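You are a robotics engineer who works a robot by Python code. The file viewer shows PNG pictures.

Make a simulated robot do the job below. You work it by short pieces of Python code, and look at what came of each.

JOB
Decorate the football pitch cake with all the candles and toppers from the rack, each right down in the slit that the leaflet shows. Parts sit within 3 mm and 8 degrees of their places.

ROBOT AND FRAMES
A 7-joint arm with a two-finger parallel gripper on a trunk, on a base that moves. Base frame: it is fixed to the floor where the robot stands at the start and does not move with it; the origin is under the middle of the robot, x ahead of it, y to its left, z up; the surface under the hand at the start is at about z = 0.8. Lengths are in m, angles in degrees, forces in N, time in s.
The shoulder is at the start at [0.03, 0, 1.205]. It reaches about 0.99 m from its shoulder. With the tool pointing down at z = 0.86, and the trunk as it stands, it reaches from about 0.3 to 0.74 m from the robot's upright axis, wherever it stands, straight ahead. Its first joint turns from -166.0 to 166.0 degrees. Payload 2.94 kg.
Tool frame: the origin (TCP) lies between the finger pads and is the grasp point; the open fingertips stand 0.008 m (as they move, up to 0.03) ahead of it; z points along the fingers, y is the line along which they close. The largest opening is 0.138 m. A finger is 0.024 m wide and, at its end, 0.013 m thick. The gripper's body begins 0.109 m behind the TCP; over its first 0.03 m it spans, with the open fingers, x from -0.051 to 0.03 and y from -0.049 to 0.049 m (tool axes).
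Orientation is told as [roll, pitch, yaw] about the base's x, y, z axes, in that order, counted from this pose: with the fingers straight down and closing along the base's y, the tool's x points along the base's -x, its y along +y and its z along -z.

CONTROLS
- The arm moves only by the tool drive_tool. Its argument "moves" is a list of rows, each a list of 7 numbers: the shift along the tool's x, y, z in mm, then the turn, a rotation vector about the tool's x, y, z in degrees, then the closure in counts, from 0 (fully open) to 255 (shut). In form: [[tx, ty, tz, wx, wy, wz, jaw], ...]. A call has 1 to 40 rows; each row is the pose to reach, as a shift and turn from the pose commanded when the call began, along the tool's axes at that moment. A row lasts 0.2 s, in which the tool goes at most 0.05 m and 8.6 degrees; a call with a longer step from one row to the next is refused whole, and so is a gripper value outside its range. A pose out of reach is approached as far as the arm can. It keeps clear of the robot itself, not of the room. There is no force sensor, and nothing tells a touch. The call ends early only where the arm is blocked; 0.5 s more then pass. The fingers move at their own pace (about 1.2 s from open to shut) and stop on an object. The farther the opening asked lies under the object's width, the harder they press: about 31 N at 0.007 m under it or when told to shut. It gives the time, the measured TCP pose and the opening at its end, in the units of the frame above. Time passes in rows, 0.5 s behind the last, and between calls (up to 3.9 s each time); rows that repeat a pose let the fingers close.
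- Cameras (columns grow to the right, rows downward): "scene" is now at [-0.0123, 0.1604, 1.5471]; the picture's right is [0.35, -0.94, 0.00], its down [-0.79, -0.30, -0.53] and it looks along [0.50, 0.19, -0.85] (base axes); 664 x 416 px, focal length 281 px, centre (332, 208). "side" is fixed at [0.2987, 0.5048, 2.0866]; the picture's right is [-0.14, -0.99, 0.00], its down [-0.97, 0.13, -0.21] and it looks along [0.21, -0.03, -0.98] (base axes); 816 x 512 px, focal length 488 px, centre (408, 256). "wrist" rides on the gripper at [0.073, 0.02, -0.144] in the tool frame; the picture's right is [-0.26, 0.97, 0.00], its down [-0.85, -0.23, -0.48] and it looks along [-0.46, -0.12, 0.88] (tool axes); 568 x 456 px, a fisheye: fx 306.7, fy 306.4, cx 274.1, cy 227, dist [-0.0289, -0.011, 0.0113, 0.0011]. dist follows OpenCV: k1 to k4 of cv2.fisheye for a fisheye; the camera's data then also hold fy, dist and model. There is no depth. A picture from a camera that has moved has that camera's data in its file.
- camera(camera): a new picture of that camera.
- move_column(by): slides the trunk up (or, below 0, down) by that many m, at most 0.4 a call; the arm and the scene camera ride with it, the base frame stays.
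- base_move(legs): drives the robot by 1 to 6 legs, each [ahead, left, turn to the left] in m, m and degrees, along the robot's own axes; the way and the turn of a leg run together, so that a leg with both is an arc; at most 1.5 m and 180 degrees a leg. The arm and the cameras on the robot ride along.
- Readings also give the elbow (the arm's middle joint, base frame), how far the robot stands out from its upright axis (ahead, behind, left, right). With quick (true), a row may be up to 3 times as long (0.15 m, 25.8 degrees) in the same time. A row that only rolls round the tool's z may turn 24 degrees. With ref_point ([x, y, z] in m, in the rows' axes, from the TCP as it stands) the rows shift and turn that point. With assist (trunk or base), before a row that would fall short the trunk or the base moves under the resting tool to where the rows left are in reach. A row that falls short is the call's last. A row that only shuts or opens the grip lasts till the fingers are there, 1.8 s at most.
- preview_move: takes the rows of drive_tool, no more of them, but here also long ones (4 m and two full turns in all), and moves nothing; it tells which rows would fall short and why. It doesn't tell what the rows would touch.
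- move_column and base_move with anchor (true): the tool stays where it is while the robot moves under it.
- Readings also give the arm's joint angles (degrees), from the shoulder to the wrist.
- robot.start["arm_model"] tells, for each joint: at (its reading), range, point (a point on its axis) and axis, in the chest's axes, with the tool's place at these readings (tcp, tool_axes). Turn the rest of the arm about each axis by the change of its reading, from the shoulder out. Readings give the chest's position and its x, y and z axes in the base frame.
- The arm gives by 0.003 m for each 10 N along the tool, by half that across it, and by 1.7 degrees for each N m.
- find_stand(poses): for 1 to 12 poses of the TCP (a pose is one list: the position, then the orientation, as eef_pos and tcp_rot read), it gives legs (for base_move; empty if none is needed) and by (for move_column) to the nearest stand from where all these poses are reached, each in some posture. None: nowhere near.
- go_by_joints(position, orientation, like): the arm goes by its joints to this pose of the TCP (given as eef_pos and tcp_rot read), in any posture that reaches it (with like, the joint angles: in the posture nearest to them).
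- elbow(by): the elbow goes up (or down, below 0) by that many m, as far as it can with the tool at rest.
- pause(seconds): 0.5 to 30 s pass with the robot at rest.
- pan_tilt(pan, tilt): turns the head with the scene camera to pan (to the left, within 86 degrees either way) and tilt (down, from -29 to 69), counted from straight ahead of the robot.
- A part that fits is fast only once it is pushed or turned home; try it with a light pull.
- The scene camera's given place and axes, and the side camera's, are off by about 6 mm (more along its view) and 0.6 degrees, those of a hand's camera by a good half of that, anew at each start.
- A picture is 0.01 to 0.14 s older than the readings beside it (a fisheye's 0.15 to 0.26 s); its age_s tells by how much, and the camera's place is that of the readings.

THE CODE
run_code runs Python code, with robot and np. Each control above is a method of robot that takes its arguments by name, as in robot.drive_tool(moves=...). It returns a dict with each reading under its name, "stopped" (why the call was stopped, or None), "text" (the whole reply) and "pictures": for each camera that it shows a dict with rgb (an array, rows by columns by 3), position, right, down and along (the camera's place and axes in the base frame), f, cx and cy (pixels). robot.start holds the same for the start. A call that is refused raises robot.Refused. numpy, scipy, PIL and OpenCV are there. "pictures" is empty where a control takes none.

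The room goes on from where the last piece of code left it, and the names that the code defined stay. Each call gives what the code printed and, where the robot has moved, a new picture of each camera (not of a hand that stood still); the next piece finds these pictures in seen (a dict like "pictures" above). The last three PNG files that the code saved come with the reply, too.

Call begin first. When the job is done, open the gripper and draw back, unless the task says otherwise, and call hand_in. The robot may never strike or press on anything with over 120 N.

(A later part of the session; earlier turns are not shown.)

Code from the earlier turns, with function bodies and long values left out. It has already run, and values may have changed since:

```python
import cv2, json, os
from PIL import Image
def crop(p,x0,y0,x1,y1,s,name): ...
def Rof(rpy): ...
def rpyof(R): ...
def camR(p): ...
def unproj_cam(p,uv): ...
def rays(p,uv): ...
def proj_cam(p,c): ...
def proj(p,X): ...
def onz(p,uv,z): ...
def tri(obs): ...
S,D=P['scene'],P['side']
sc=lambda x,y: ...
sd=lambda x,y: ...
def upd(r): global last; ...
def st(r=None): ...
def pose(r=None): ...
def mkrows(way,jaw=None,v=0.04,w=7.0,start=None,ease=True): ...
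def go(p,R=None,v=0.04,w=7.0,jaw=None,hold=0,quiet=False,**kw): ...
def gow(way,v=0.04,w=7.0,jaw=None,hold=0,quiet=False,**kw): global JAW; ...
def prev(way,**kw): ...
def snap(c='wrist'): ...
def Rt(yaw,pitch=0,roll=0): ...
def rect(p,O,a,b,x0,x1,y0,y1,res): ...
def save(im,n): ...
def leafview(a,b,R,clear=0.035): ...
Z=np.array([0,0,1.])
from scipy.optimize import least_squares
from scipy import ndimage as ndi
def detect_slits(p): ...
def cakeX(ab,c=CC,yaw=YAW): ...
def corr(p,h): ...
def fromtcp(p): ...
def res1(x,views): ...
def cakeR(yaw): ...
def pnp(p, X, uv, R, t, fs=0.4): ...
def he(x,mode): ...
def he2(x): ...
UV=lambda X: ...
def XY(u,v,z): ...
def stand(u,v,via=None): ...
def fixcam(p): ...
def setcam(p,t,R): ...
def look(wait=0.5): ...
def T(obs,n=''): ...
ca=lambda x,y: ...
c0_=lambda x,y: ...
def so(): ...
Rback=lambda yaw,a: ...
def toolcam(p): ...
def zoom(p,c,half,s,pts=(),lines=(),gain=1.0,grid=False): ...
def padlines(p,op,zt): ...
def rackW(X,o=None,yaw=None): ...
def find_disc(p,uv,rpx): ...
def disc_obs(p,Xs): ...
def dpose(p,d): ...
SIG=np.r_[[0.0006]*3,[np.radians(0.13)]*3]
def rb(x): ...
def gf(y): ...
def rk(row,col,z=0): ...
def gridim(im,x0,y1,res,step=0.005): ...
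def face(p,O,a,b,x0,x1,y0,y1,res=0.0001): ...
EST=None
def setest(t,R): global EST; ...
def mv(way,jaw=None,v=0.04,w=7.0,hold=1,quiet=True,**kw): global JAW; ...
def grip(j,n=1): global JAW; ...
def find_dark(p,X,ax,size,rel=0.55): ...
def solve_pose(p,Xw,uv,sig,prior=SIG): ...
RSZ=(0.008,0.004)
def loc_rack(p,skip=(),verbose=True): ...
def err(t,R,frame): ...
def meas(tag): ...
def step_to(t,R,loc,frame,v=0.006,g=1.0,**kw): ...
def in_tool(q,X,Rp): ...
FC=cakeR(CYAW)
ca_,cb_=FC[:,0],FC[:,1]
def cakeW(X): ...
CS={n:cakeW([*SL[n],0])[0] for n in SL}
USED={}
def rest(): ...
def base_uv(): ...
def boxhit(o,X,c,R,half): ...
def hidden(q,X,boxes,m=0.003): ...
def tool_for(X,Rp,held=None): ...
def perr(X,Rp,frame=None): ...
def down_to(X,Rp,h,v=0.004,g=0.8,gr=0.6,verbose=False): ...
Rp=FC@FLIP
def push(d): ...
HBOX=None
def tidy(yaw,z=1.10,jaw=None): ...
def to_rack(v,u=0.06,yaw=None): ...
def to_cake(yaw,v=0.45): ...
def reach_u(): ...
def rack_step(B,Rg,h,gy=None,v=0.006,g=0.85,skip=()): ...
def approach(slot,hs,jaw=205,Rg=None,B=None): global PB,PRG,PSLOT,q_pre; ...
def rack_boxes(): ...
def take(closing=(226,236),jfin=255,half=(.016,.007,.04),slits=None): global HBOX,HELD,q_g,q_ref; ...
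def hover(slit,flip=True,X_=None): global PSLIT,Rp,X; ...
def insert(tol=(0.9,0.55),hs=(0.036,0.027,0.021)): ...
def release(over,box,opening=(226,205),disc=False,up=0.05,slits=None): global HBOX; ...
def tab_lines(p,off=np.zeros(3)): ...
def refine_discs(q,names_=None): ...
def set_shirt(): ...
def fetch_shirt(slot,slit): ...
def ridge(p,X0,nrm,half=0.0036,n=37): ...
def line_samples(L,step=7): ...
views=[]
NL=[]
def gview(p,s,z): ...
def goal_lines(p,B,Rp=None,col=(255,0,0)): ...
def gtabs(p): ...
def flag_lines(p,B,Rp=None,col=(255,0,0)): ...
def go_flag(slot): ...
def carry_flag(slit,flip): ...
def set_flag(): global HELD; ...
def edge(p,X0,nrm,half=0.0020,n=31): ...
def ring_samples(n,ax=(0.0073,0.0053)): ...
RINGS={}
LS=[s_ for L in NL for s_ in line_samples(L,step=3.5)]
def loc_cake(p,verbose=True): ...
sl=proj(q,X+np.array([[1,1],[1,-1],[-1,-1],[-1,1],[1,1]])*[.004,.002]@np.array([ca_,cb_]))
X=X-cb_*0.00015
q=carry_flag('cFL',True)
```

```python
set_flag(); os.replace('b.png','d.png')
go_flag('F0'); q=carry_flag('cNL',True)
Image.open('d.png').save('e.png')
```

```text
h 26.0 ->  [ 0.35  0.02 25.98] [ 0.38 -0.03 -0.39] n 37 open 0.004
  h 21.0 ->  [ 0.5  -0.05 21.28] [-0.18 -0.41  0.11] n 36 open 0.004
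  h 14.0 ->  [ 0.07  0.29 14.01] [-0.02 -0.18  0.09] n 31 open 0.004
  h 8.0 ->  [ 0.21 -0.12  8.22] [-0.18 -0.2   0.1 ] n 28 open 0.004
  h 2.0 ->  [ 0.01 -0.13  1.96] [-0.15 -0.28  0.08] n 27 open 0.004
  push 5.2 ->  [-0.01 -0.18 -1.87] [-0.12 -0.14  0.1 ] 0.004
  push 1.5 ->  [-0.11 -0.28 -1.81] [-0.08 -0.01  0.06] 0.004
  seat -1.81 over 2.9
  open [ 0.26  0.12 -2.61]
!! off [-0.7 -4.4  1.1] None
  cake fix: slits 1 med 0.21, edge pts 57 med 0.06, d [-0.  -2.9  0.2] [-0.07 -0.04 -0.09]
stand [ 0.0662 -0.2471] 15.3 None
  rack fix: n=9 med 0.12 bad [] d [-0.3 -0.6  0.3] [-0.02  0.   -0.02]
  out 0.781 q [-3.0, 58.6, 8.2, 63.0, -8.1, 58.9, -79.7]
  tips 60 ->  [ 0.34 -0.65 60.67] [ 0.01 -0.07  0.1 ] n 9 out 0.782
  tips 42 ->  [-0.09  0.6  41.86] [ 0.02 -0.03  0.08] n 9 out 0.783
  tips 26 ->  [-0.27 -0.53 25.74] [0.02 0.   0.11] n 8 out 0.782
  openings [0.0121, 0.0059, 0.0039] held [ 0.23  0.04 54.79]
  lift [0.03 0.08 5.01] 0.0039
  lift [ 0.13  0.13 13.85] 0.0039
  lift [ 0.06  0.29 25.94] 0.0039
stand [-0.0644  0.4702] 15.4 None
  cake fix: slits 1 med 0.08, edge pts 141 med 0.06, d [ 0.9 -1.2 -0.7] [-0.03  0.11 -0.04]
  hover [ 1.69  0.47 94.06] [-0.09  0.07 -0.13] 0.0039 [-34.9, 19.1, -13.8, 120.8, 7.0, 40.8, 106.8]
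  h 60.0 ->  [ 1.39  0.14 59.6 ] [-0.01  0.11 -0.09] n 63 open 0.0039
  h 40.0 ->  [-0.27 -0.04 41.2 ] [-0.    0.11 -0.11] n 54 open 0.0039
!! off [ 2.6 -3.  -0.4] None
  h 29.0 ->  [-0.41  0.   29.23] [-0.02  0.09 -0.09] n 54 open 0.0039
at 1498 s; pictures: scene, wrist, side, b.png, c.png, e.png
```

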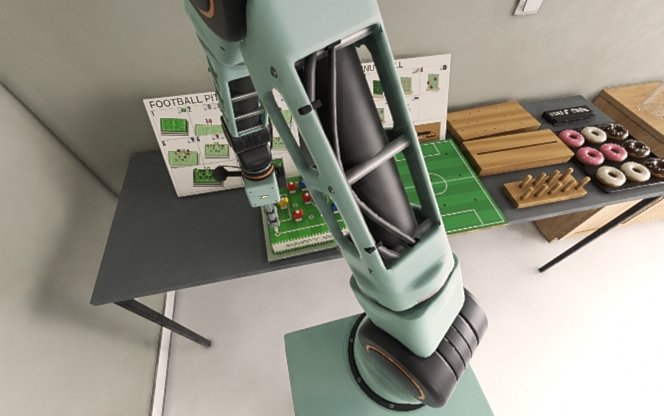

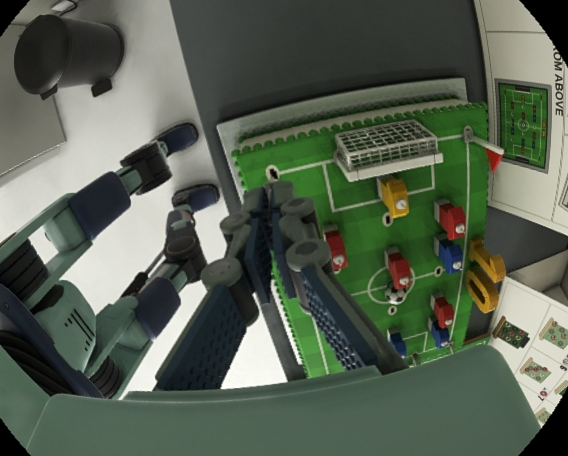

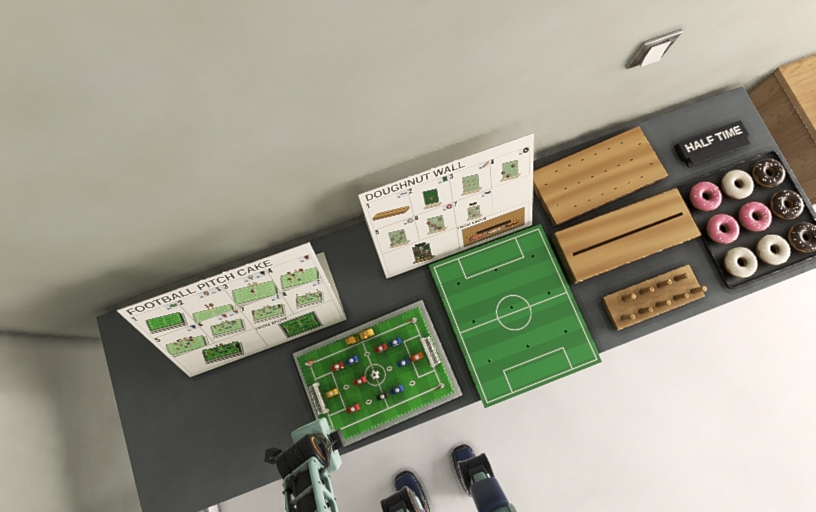

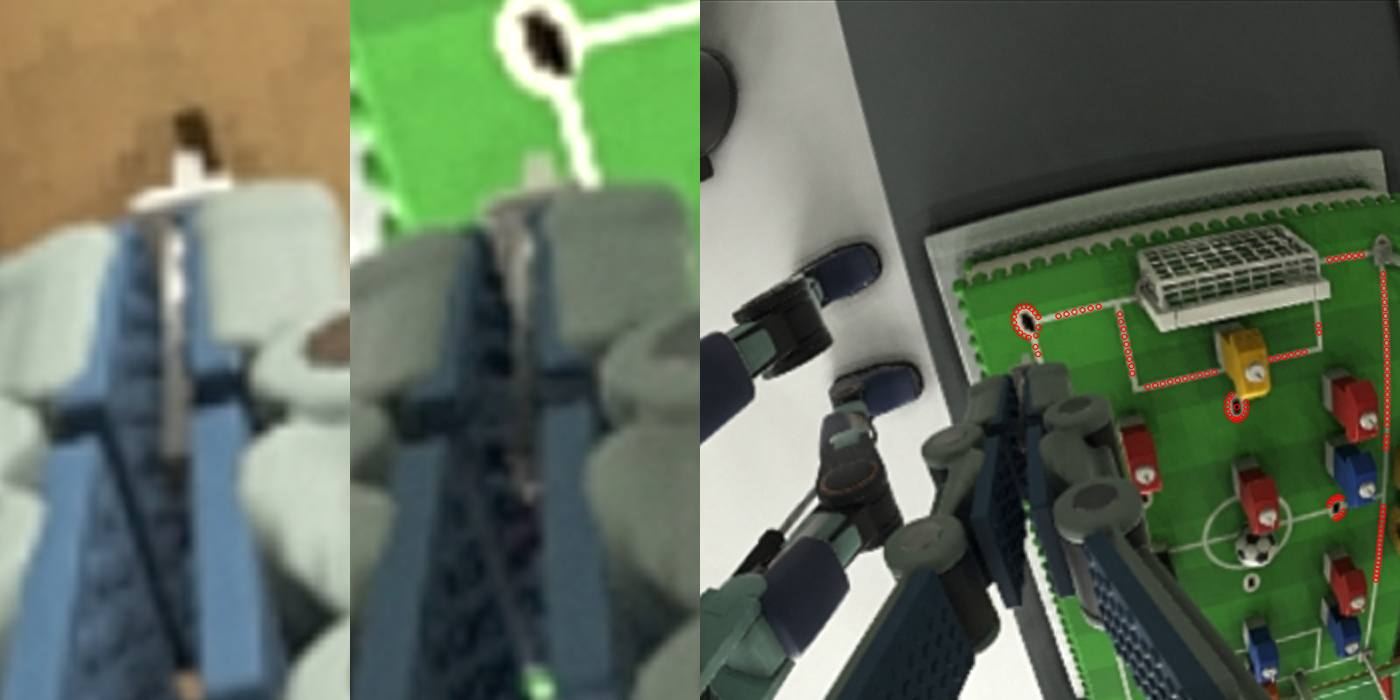

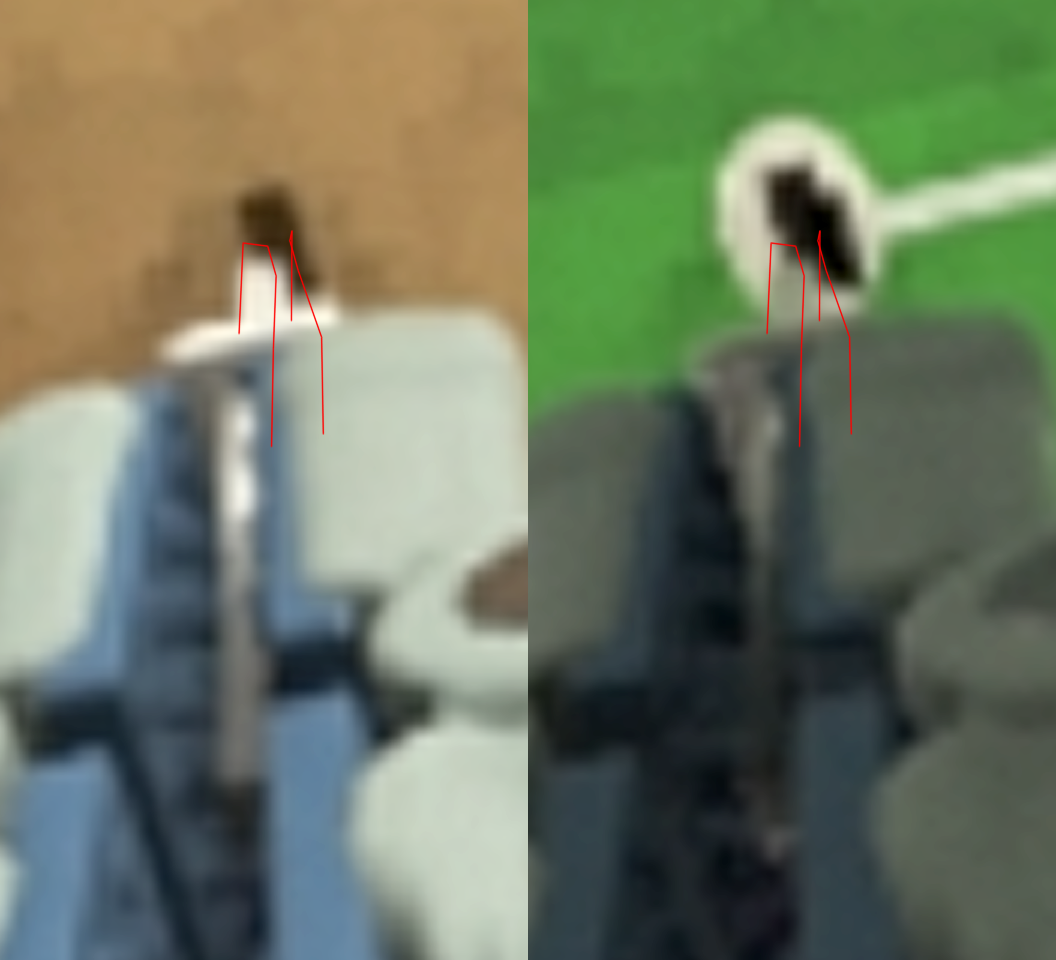

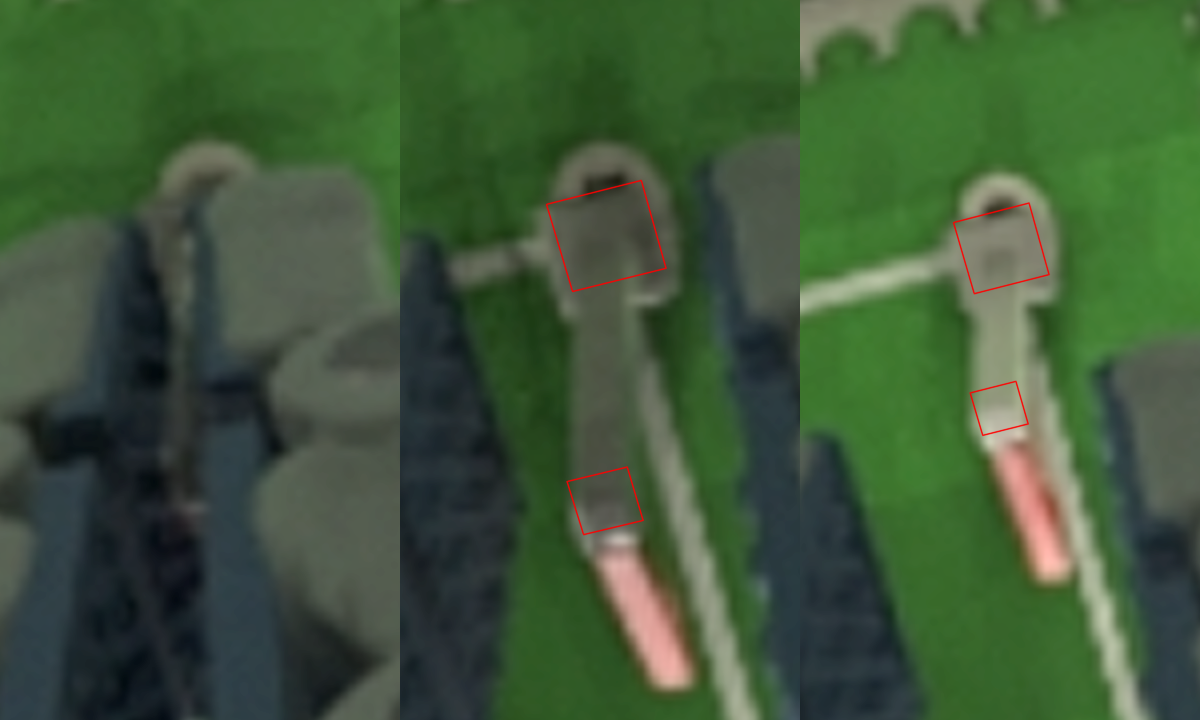

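```python
X=X-ca_*0.0008+cb_*0.0001
set_flag()
```

```text
h 26.0 ->  [ 0.61 -0.44 25.81] [-0.11 -0.17  0.21] n 51 open 0.0039
  h 21.0 ->  [-0.17  0.77 21.21] [-0.15 -0.14  0.22] n 49 open 0.0039
  h 26.0 ->  [ 0.05  0.04 25.58] [-0.12 -0.14  0.21] n 50 open 0.0039
  h 21.0 ->  [ 0.06  0.02 21.1 ] [-0.16 -0.15 -0.29] n 51 open 0.0039
  h 14.0 ->  [ 0.55  0.56 14.19] [ 0.49  0.01 -0.27] n 48 open 0.0039
  h 8.0 ->  [0.11 0.17 8.21] [ 0.14  0.07 -0.27] n 49 open 0.0039
  h 2.0 ->  [0.32 0.05 2.63] [ 0.25  0.05 -0.28] n 46 open 0.0039
  push 5.8 ->  [ 0.64  0.27 -3.15] [ 0.28 -0.12  0.11] 0.0039
  push 1.5 ->  [ 0.43  0.29 -3.16] [0.25 0.06 0.22] 0.0039
  push 1.5 ->  [ 0.55  0.35 -3.22] [0.2  0.01 0.2 ] 0.0039
  seat -3.22 over 3.6
!! off [ 1.8 -3.1  2.4] None
  open [ 0.64  0.04 -3.26]
!! off [ 3.3 -3.4  0.3] None
  cake fix: slits 1 med 0.10, edge pts 72 med 0.04, d [ 1.6 -2.  -0. ] [-0.03 -0.   -0.08]
at 1516 s; pictures: scene, wrist, side, b.png
```

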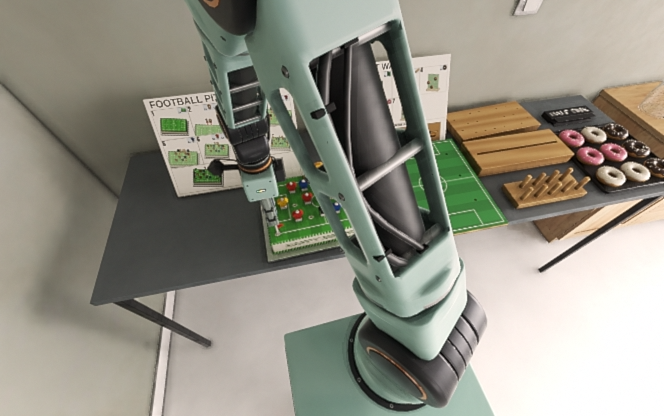

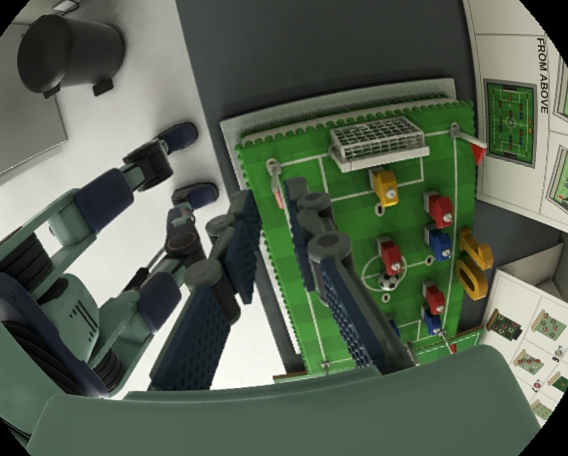

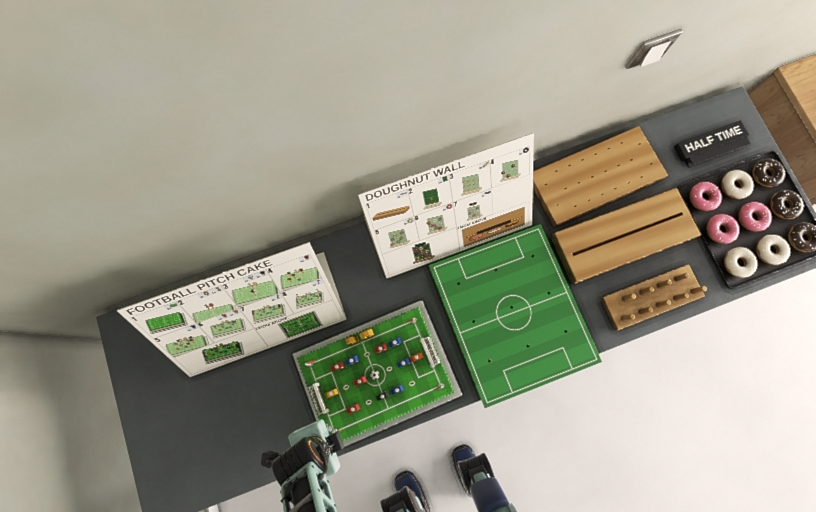

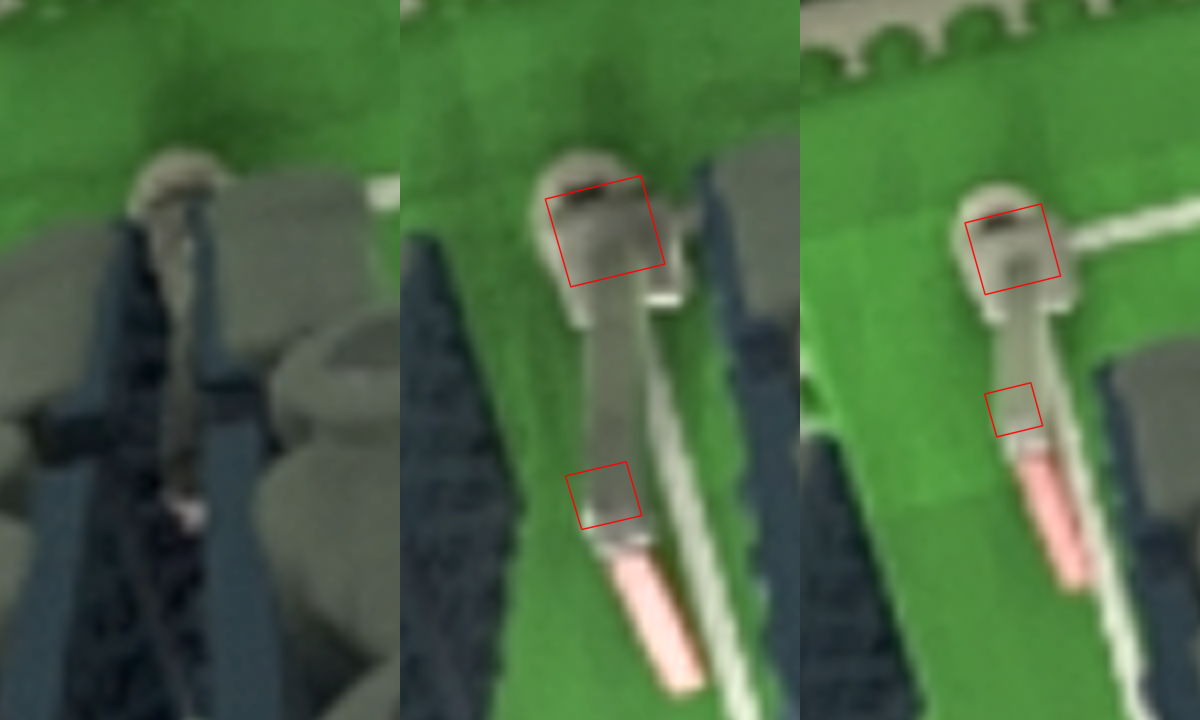

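```python
mv([(EST[0]+Z*0.05,EST[1],0.02)]); mv([(cakeW([-0.06,-0.03,0.13])[0],Rt(-75))],jaw=60,hold=3)
IV=[]
def insp(a,b,z,yaw,pit=0):
    mv([(cakeW([a,b,z])[0],Rt(yaw,pit))],v=0.03,hold=2); rest(); p=look(0)
    qq=loc_cake(p,verbose=False); qq['read']=p['tool']; IV.append(qq); print((a,b,z,yaw),len(qq['nm']),(FC.T@(qq['tool'][0]-p['tool'][0])*1000).round(1))
for a,b in [(-0.09,-0.01),(0.0,-0.01),(0.10,-0.01)]: insp(a,b,0.105,-75)
mv([(cakeW([0.05,0,0.12])[0],Rt(15))]); rest()
for a,b,pit in [(0.10,0.05,0),(0.10,-0.03,0),(0,-0.03,0),(-0.10,-0.03,0),(-0.10,0.04,0),(0,0.05,0)]: insp(a,b,0.10,15,pit)
mv([(cakeW([0.0,0,0.12])[0],Rt(105))]); rest()
for a,b in [(0.09,0.0),(0.0,0.0),(-0.10,0.0)]: insp(a,b,0.105,105)
ims=[IV[k]['rgb'] for k in (5,10)]
save(np.hstack([cv2.resize(np.ascontiguousarray(i[:330][::-1,::-1]),None,fx=1.6,fy=1.6,interpolation=cv2.INTER_CUBIC) for i in ims]),'a.png')
```

```text
!! off [ 1.6 -4.4 -0.4] None
(-0.09, -0.01, 0.105, -75) 83 [1.7 0.4 0.3]
(0.0, -0.01, 0.105, -75) 142 [0.7 1.1 0.7]
(0.1, -0.01, 0.105, -75) 114 [-1.1  1.7  0.5]
(0.1, 0.05, 0.1, 15) 134 [-0.1  0.2 -0. ]
(0.1, -0.03, 0.1, 15) 118 [ 0.8  1.3 -0.1]
(0, -0.03, 0.1, 15) 107 [0.8 1.  0.5]
(-0.1, -0.03, 0.1, 15) 112 [2.  0.5 0.3]
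(-0.1, 0.04, 0.1, 15) 150 [1.6 0.4 0.2]
(0, 0.05, 0.1, 15) 146 [ 1.1 -0.1 -0. ]
(0.09, 0.0, 0.105, 105) 86 [0.1 0.7 0.1]
(0.0, 0.0, 0.105, 105) 143 [1.7 0.6 0.2]
(-0.1, 0.0, 0.105, 105) 117 [2.1 0.3 0.6]
at 1547 s; pictures: scene, wrist, side, a.png
```

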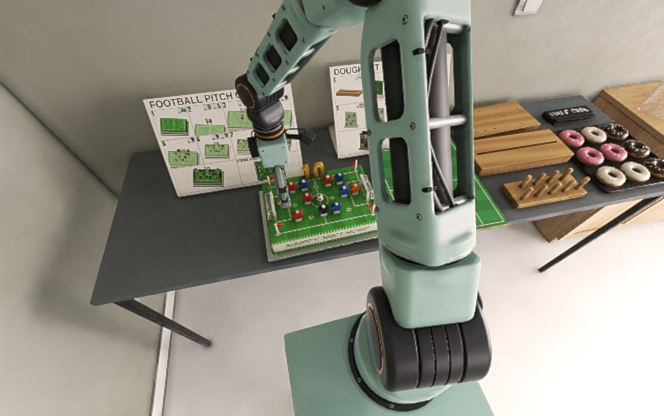

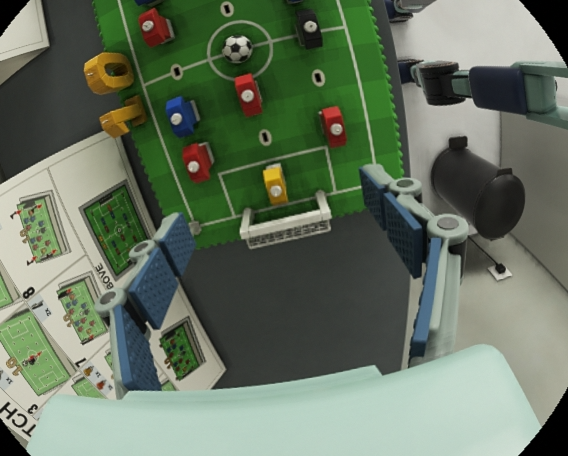

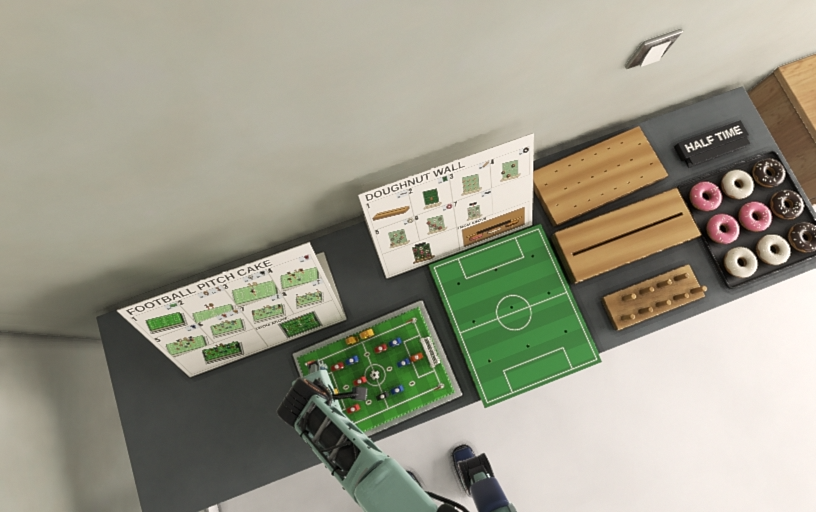

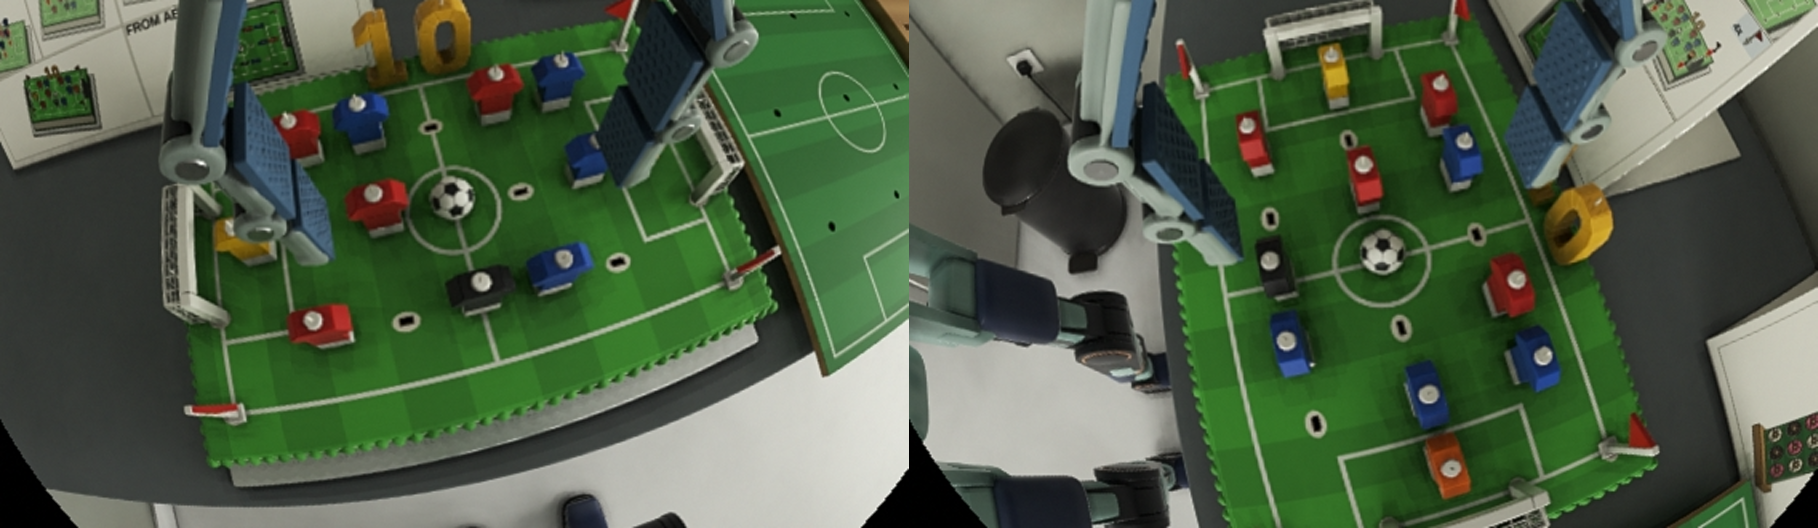

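```python
for n in ['N0','F1','M-1','F-2','N-2','F2','M2','N1','F-1','M3','M-3']:
    D0=CS[n]+Z*0.038; o=[]
    for v in IV:
        if hidden(v,D0,[],m=0.004): continue
        f=disc_obs(v,{'d':D0})
        if f: o.append((v,np.array(f['d'][:2])))
    Xn,e=tri(o); print(n,len(o),(FC.T@(Xn-CS[n])*1000).round(1),'res',np.abs(e).max())
print('neck height above rack top in the rack: %.1f'%((0.8665-0.828)*1000))
ims=[]
for n,k in [('cFL',6),('cFL',7),('cFR',4),('cFR',3),('cNL',9),('cNR',1)]:
    s=1 if 'L' in n else -1
    ims.append(face(IV[k],CS[n]-cb_*0.002,ca_,Z,-.010 if s>0 else -.024,.024 if s>0 else .010,-.010,.062,0.00014))
save(np.hstack(ims[:4]),'a.png')
ims=[]
for n,k in [('cFL',1),('cFR',10),('cNL',10),('cNL',1),('cNR',10),('cNR',1)]:
    sg=np.sign(ca_@(IV[k]['position']-CS[n]))
    ims.append(face(IV[k],CS[n]+ca_*0.002*sg,cb_,Z,-.015,.015,-.010,.062,0.00014))
save(np.hstack(ims),'b.png')
```

```text
N0 9 [ 0.1  0.7 38.6] res 0.3
F1 5 [-0.3 -0.9 38.4] res 0.2
M-1 7 [ 0.9  0.3 38.5] res 0.2
F-2 4 [ 1.2 -0.8 38.7] res 0.1
N-2 8 [ 1.2  0.7 38.5] res 0.2
F2 5 [-0.7 -0.9 38.8] res 0.3
M2 7 [-0.7 -0.4 38.9] res 0.3
N1 9 [-0.3  0.8 38.7] res 0.3
F-1 5 [ 1.  -0.6 38.7] res 0.1
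M3 6 [-1.  -0.3 38.7] res 0.2
M-3 8 [ 1.6 -0.1 38.6] res 0.2
neck height above rack top in the rack: 38.5
at 1547 s; pictures: a.png, b.png
```

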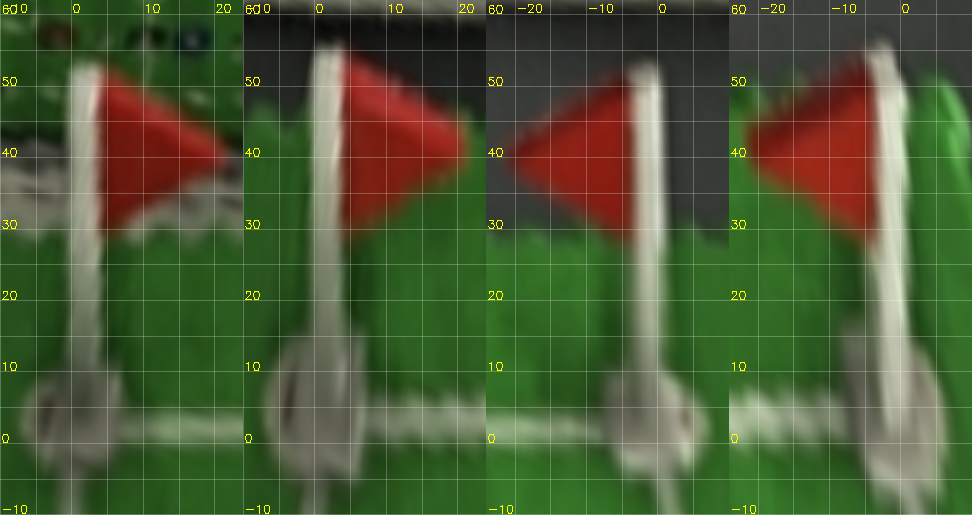

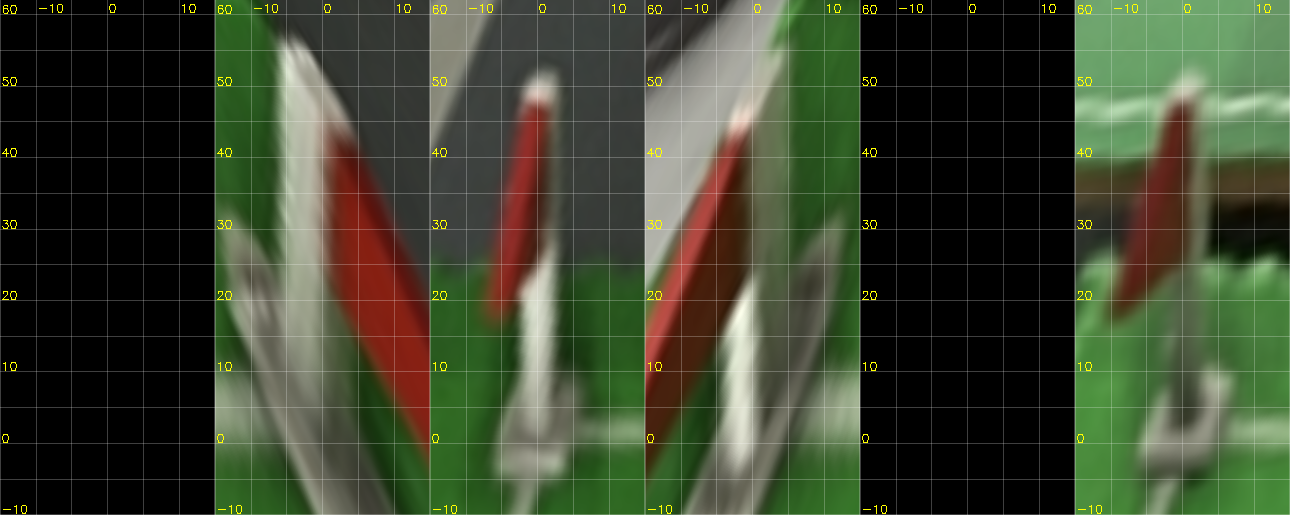

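```python
ims=[face(IV[5],cakeW([0,0.0965*0.988-0.006,0])[0],ca_,Z,-.04,.04,-.010,.066,0.00016),
     face(IV[5],cakeW([0,0,0])[0],ca_,Z,-.02,.02,-.010,.066,0.00016),
     face(IV[10],cakeW([-0.1345+0.0032,0,0])[0],cb_,Z,-.042,.042,-.010,.066,0.00016),
     face(IV[1],cakeW([0.1345-0.0032,0,0])[0],cb_,Z,-.042,.042,-.010,.066,0.00016)]
save(np.hstack(ims),'a.png')
mv([(cakeW([-0.02,-0.02,0.16])[0],Rt(105))]); mv([(cakeW([0.0,-0.02,0.18])[0],Rt(15))],jaw=0); rest()
qf=look()
save(np.ascontiguousarray(zoom(qf,(270,160),(170,130),3.5,gain=1.15)[::-1,::-1]),'b.png')
b=base_uv(); mv([(XY(b[0]+0.40,b[1]-0.12,1.16),Rt(15))]); stand(-0.12,0.2); rest(); st()
sf=snap('side')
g0=cv2.GaussianBlur(D['rgb'],(3,3),0).astype(int); g1=cv2.GaussianBlur(sf['rgb'],(3,3),0).astype(int)
df=np.clip(np.abs(g0-g1).max(2)*3,0,255).astype(np.uint8)
save(cv2.resize(df,None,fx=1.6,fy=1.6),'c.png')
```

```text
!! off [ 2.  -3.7 -1. ] None
stand [-0.1214  0.2024] 15.5 None
t 1556.9 pos [0.2509, 0.1508, 1.1603] rot [-0.1, -0.1, 15.3] open 0.138 q [24.4, 4.6, 6.3, 112.7, -0.7, 62.6, -17.6] base [-0.1697, 0.1639, 15.5] chest [-0.1675, 0.1634, 1.2064] stop None
at 1557 s; pictures: scene, wrist, side, a.png, b.png, c.png
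```

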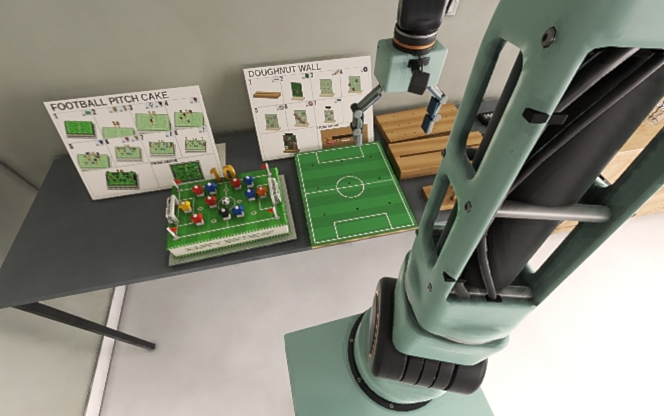

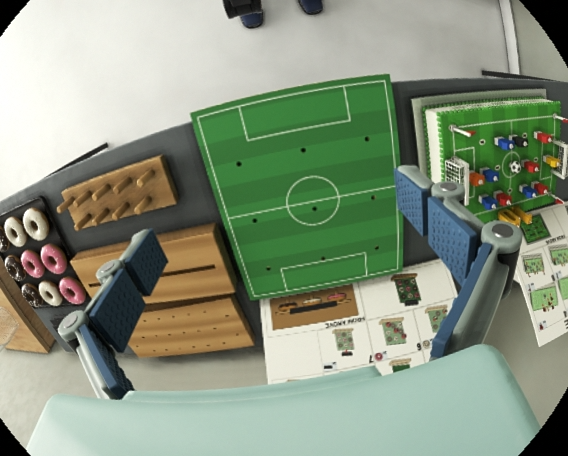

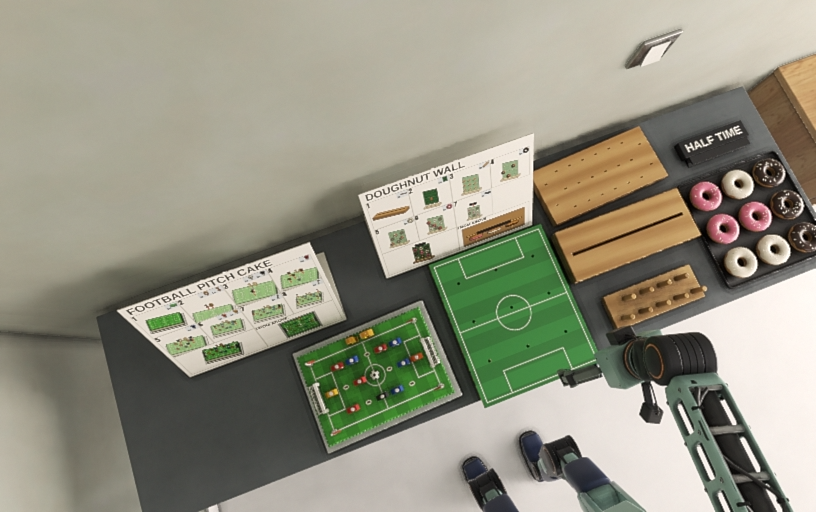

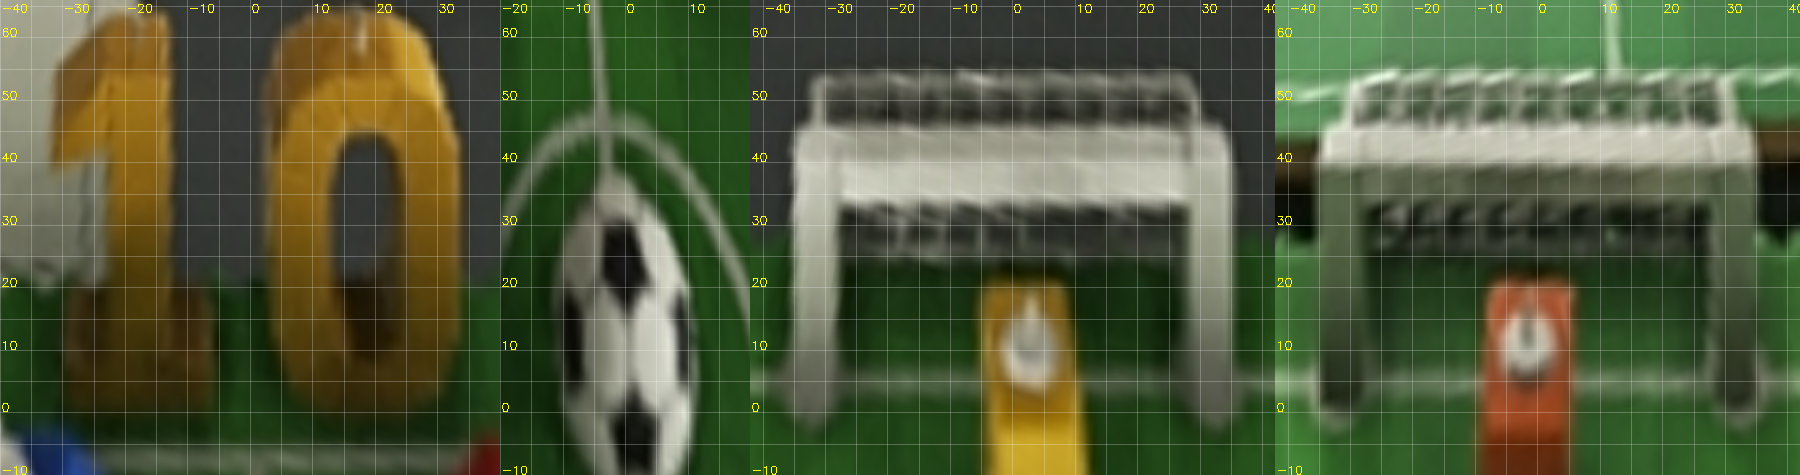

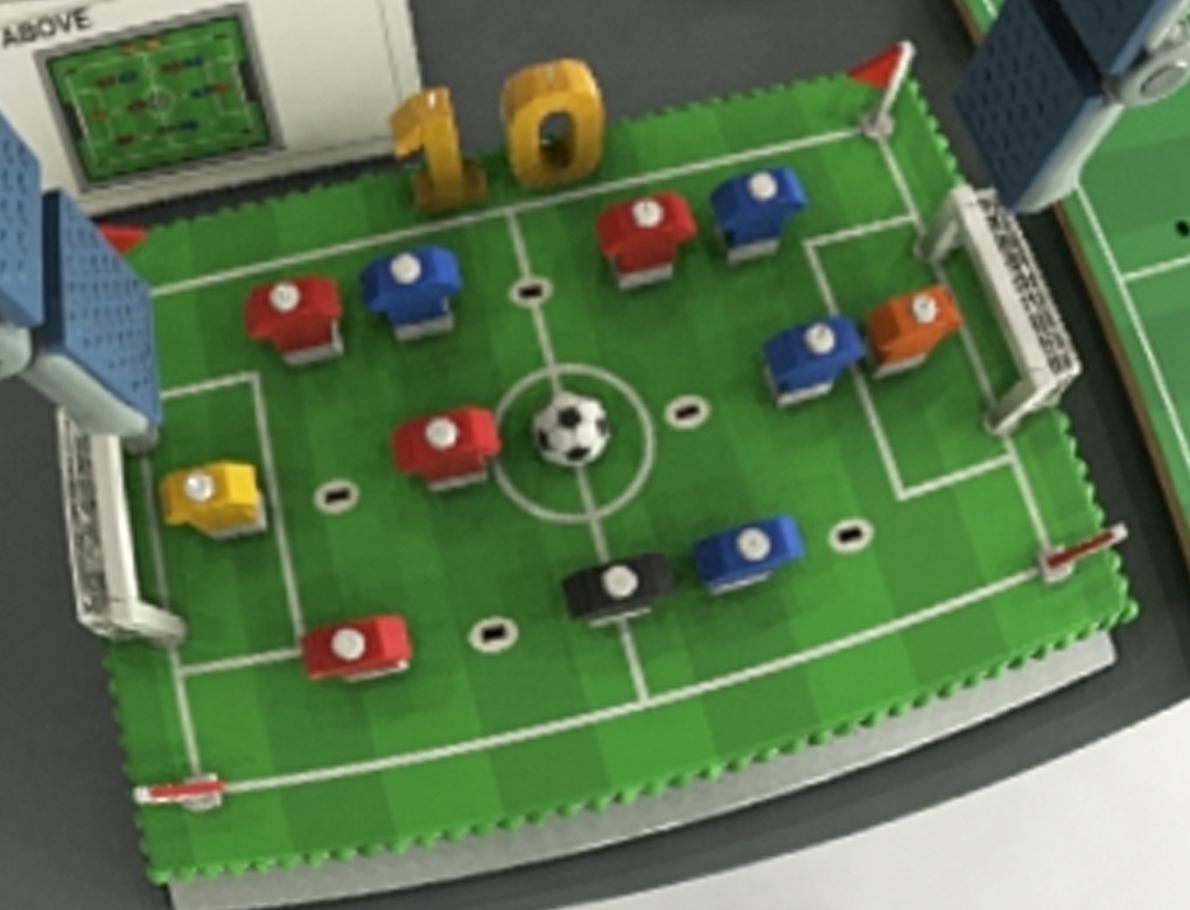

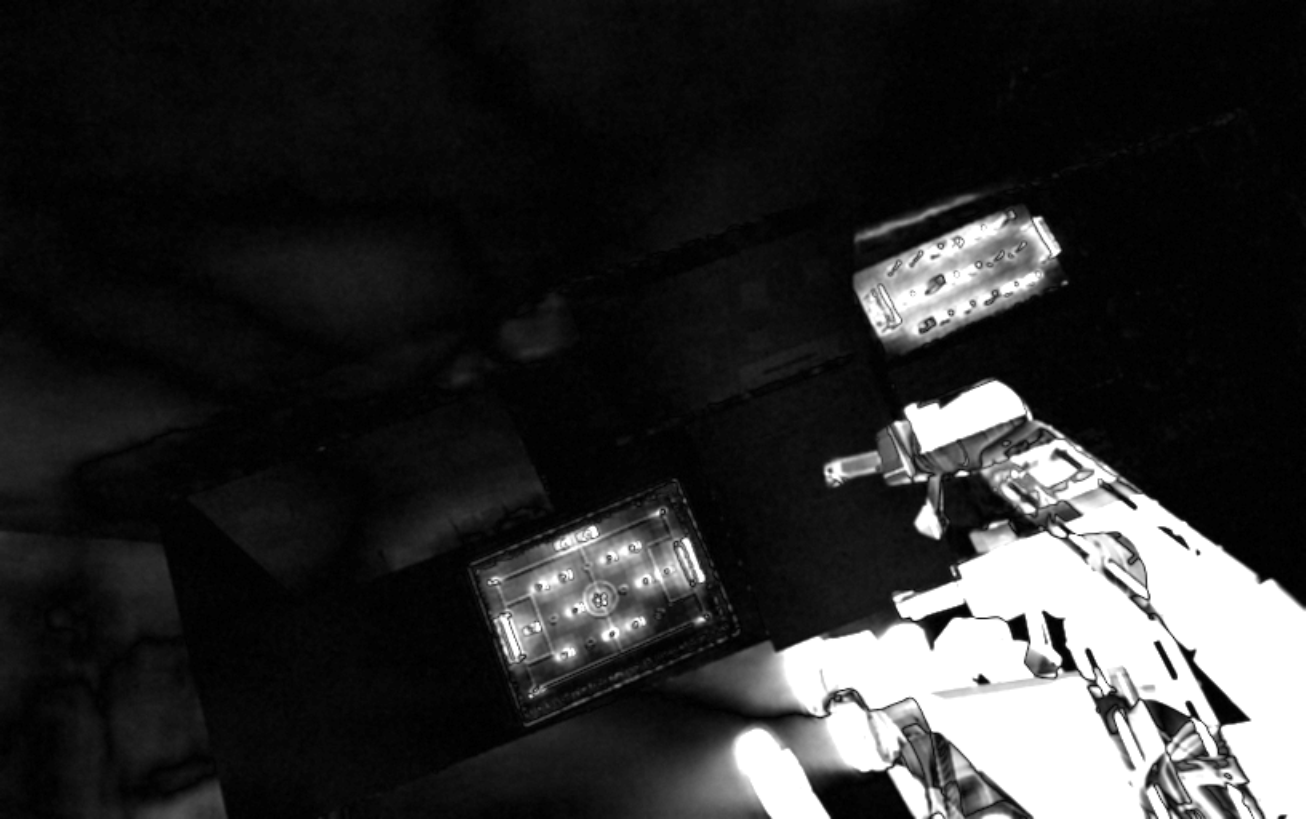

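Request:
hand_in()

```text
Handed in.
```

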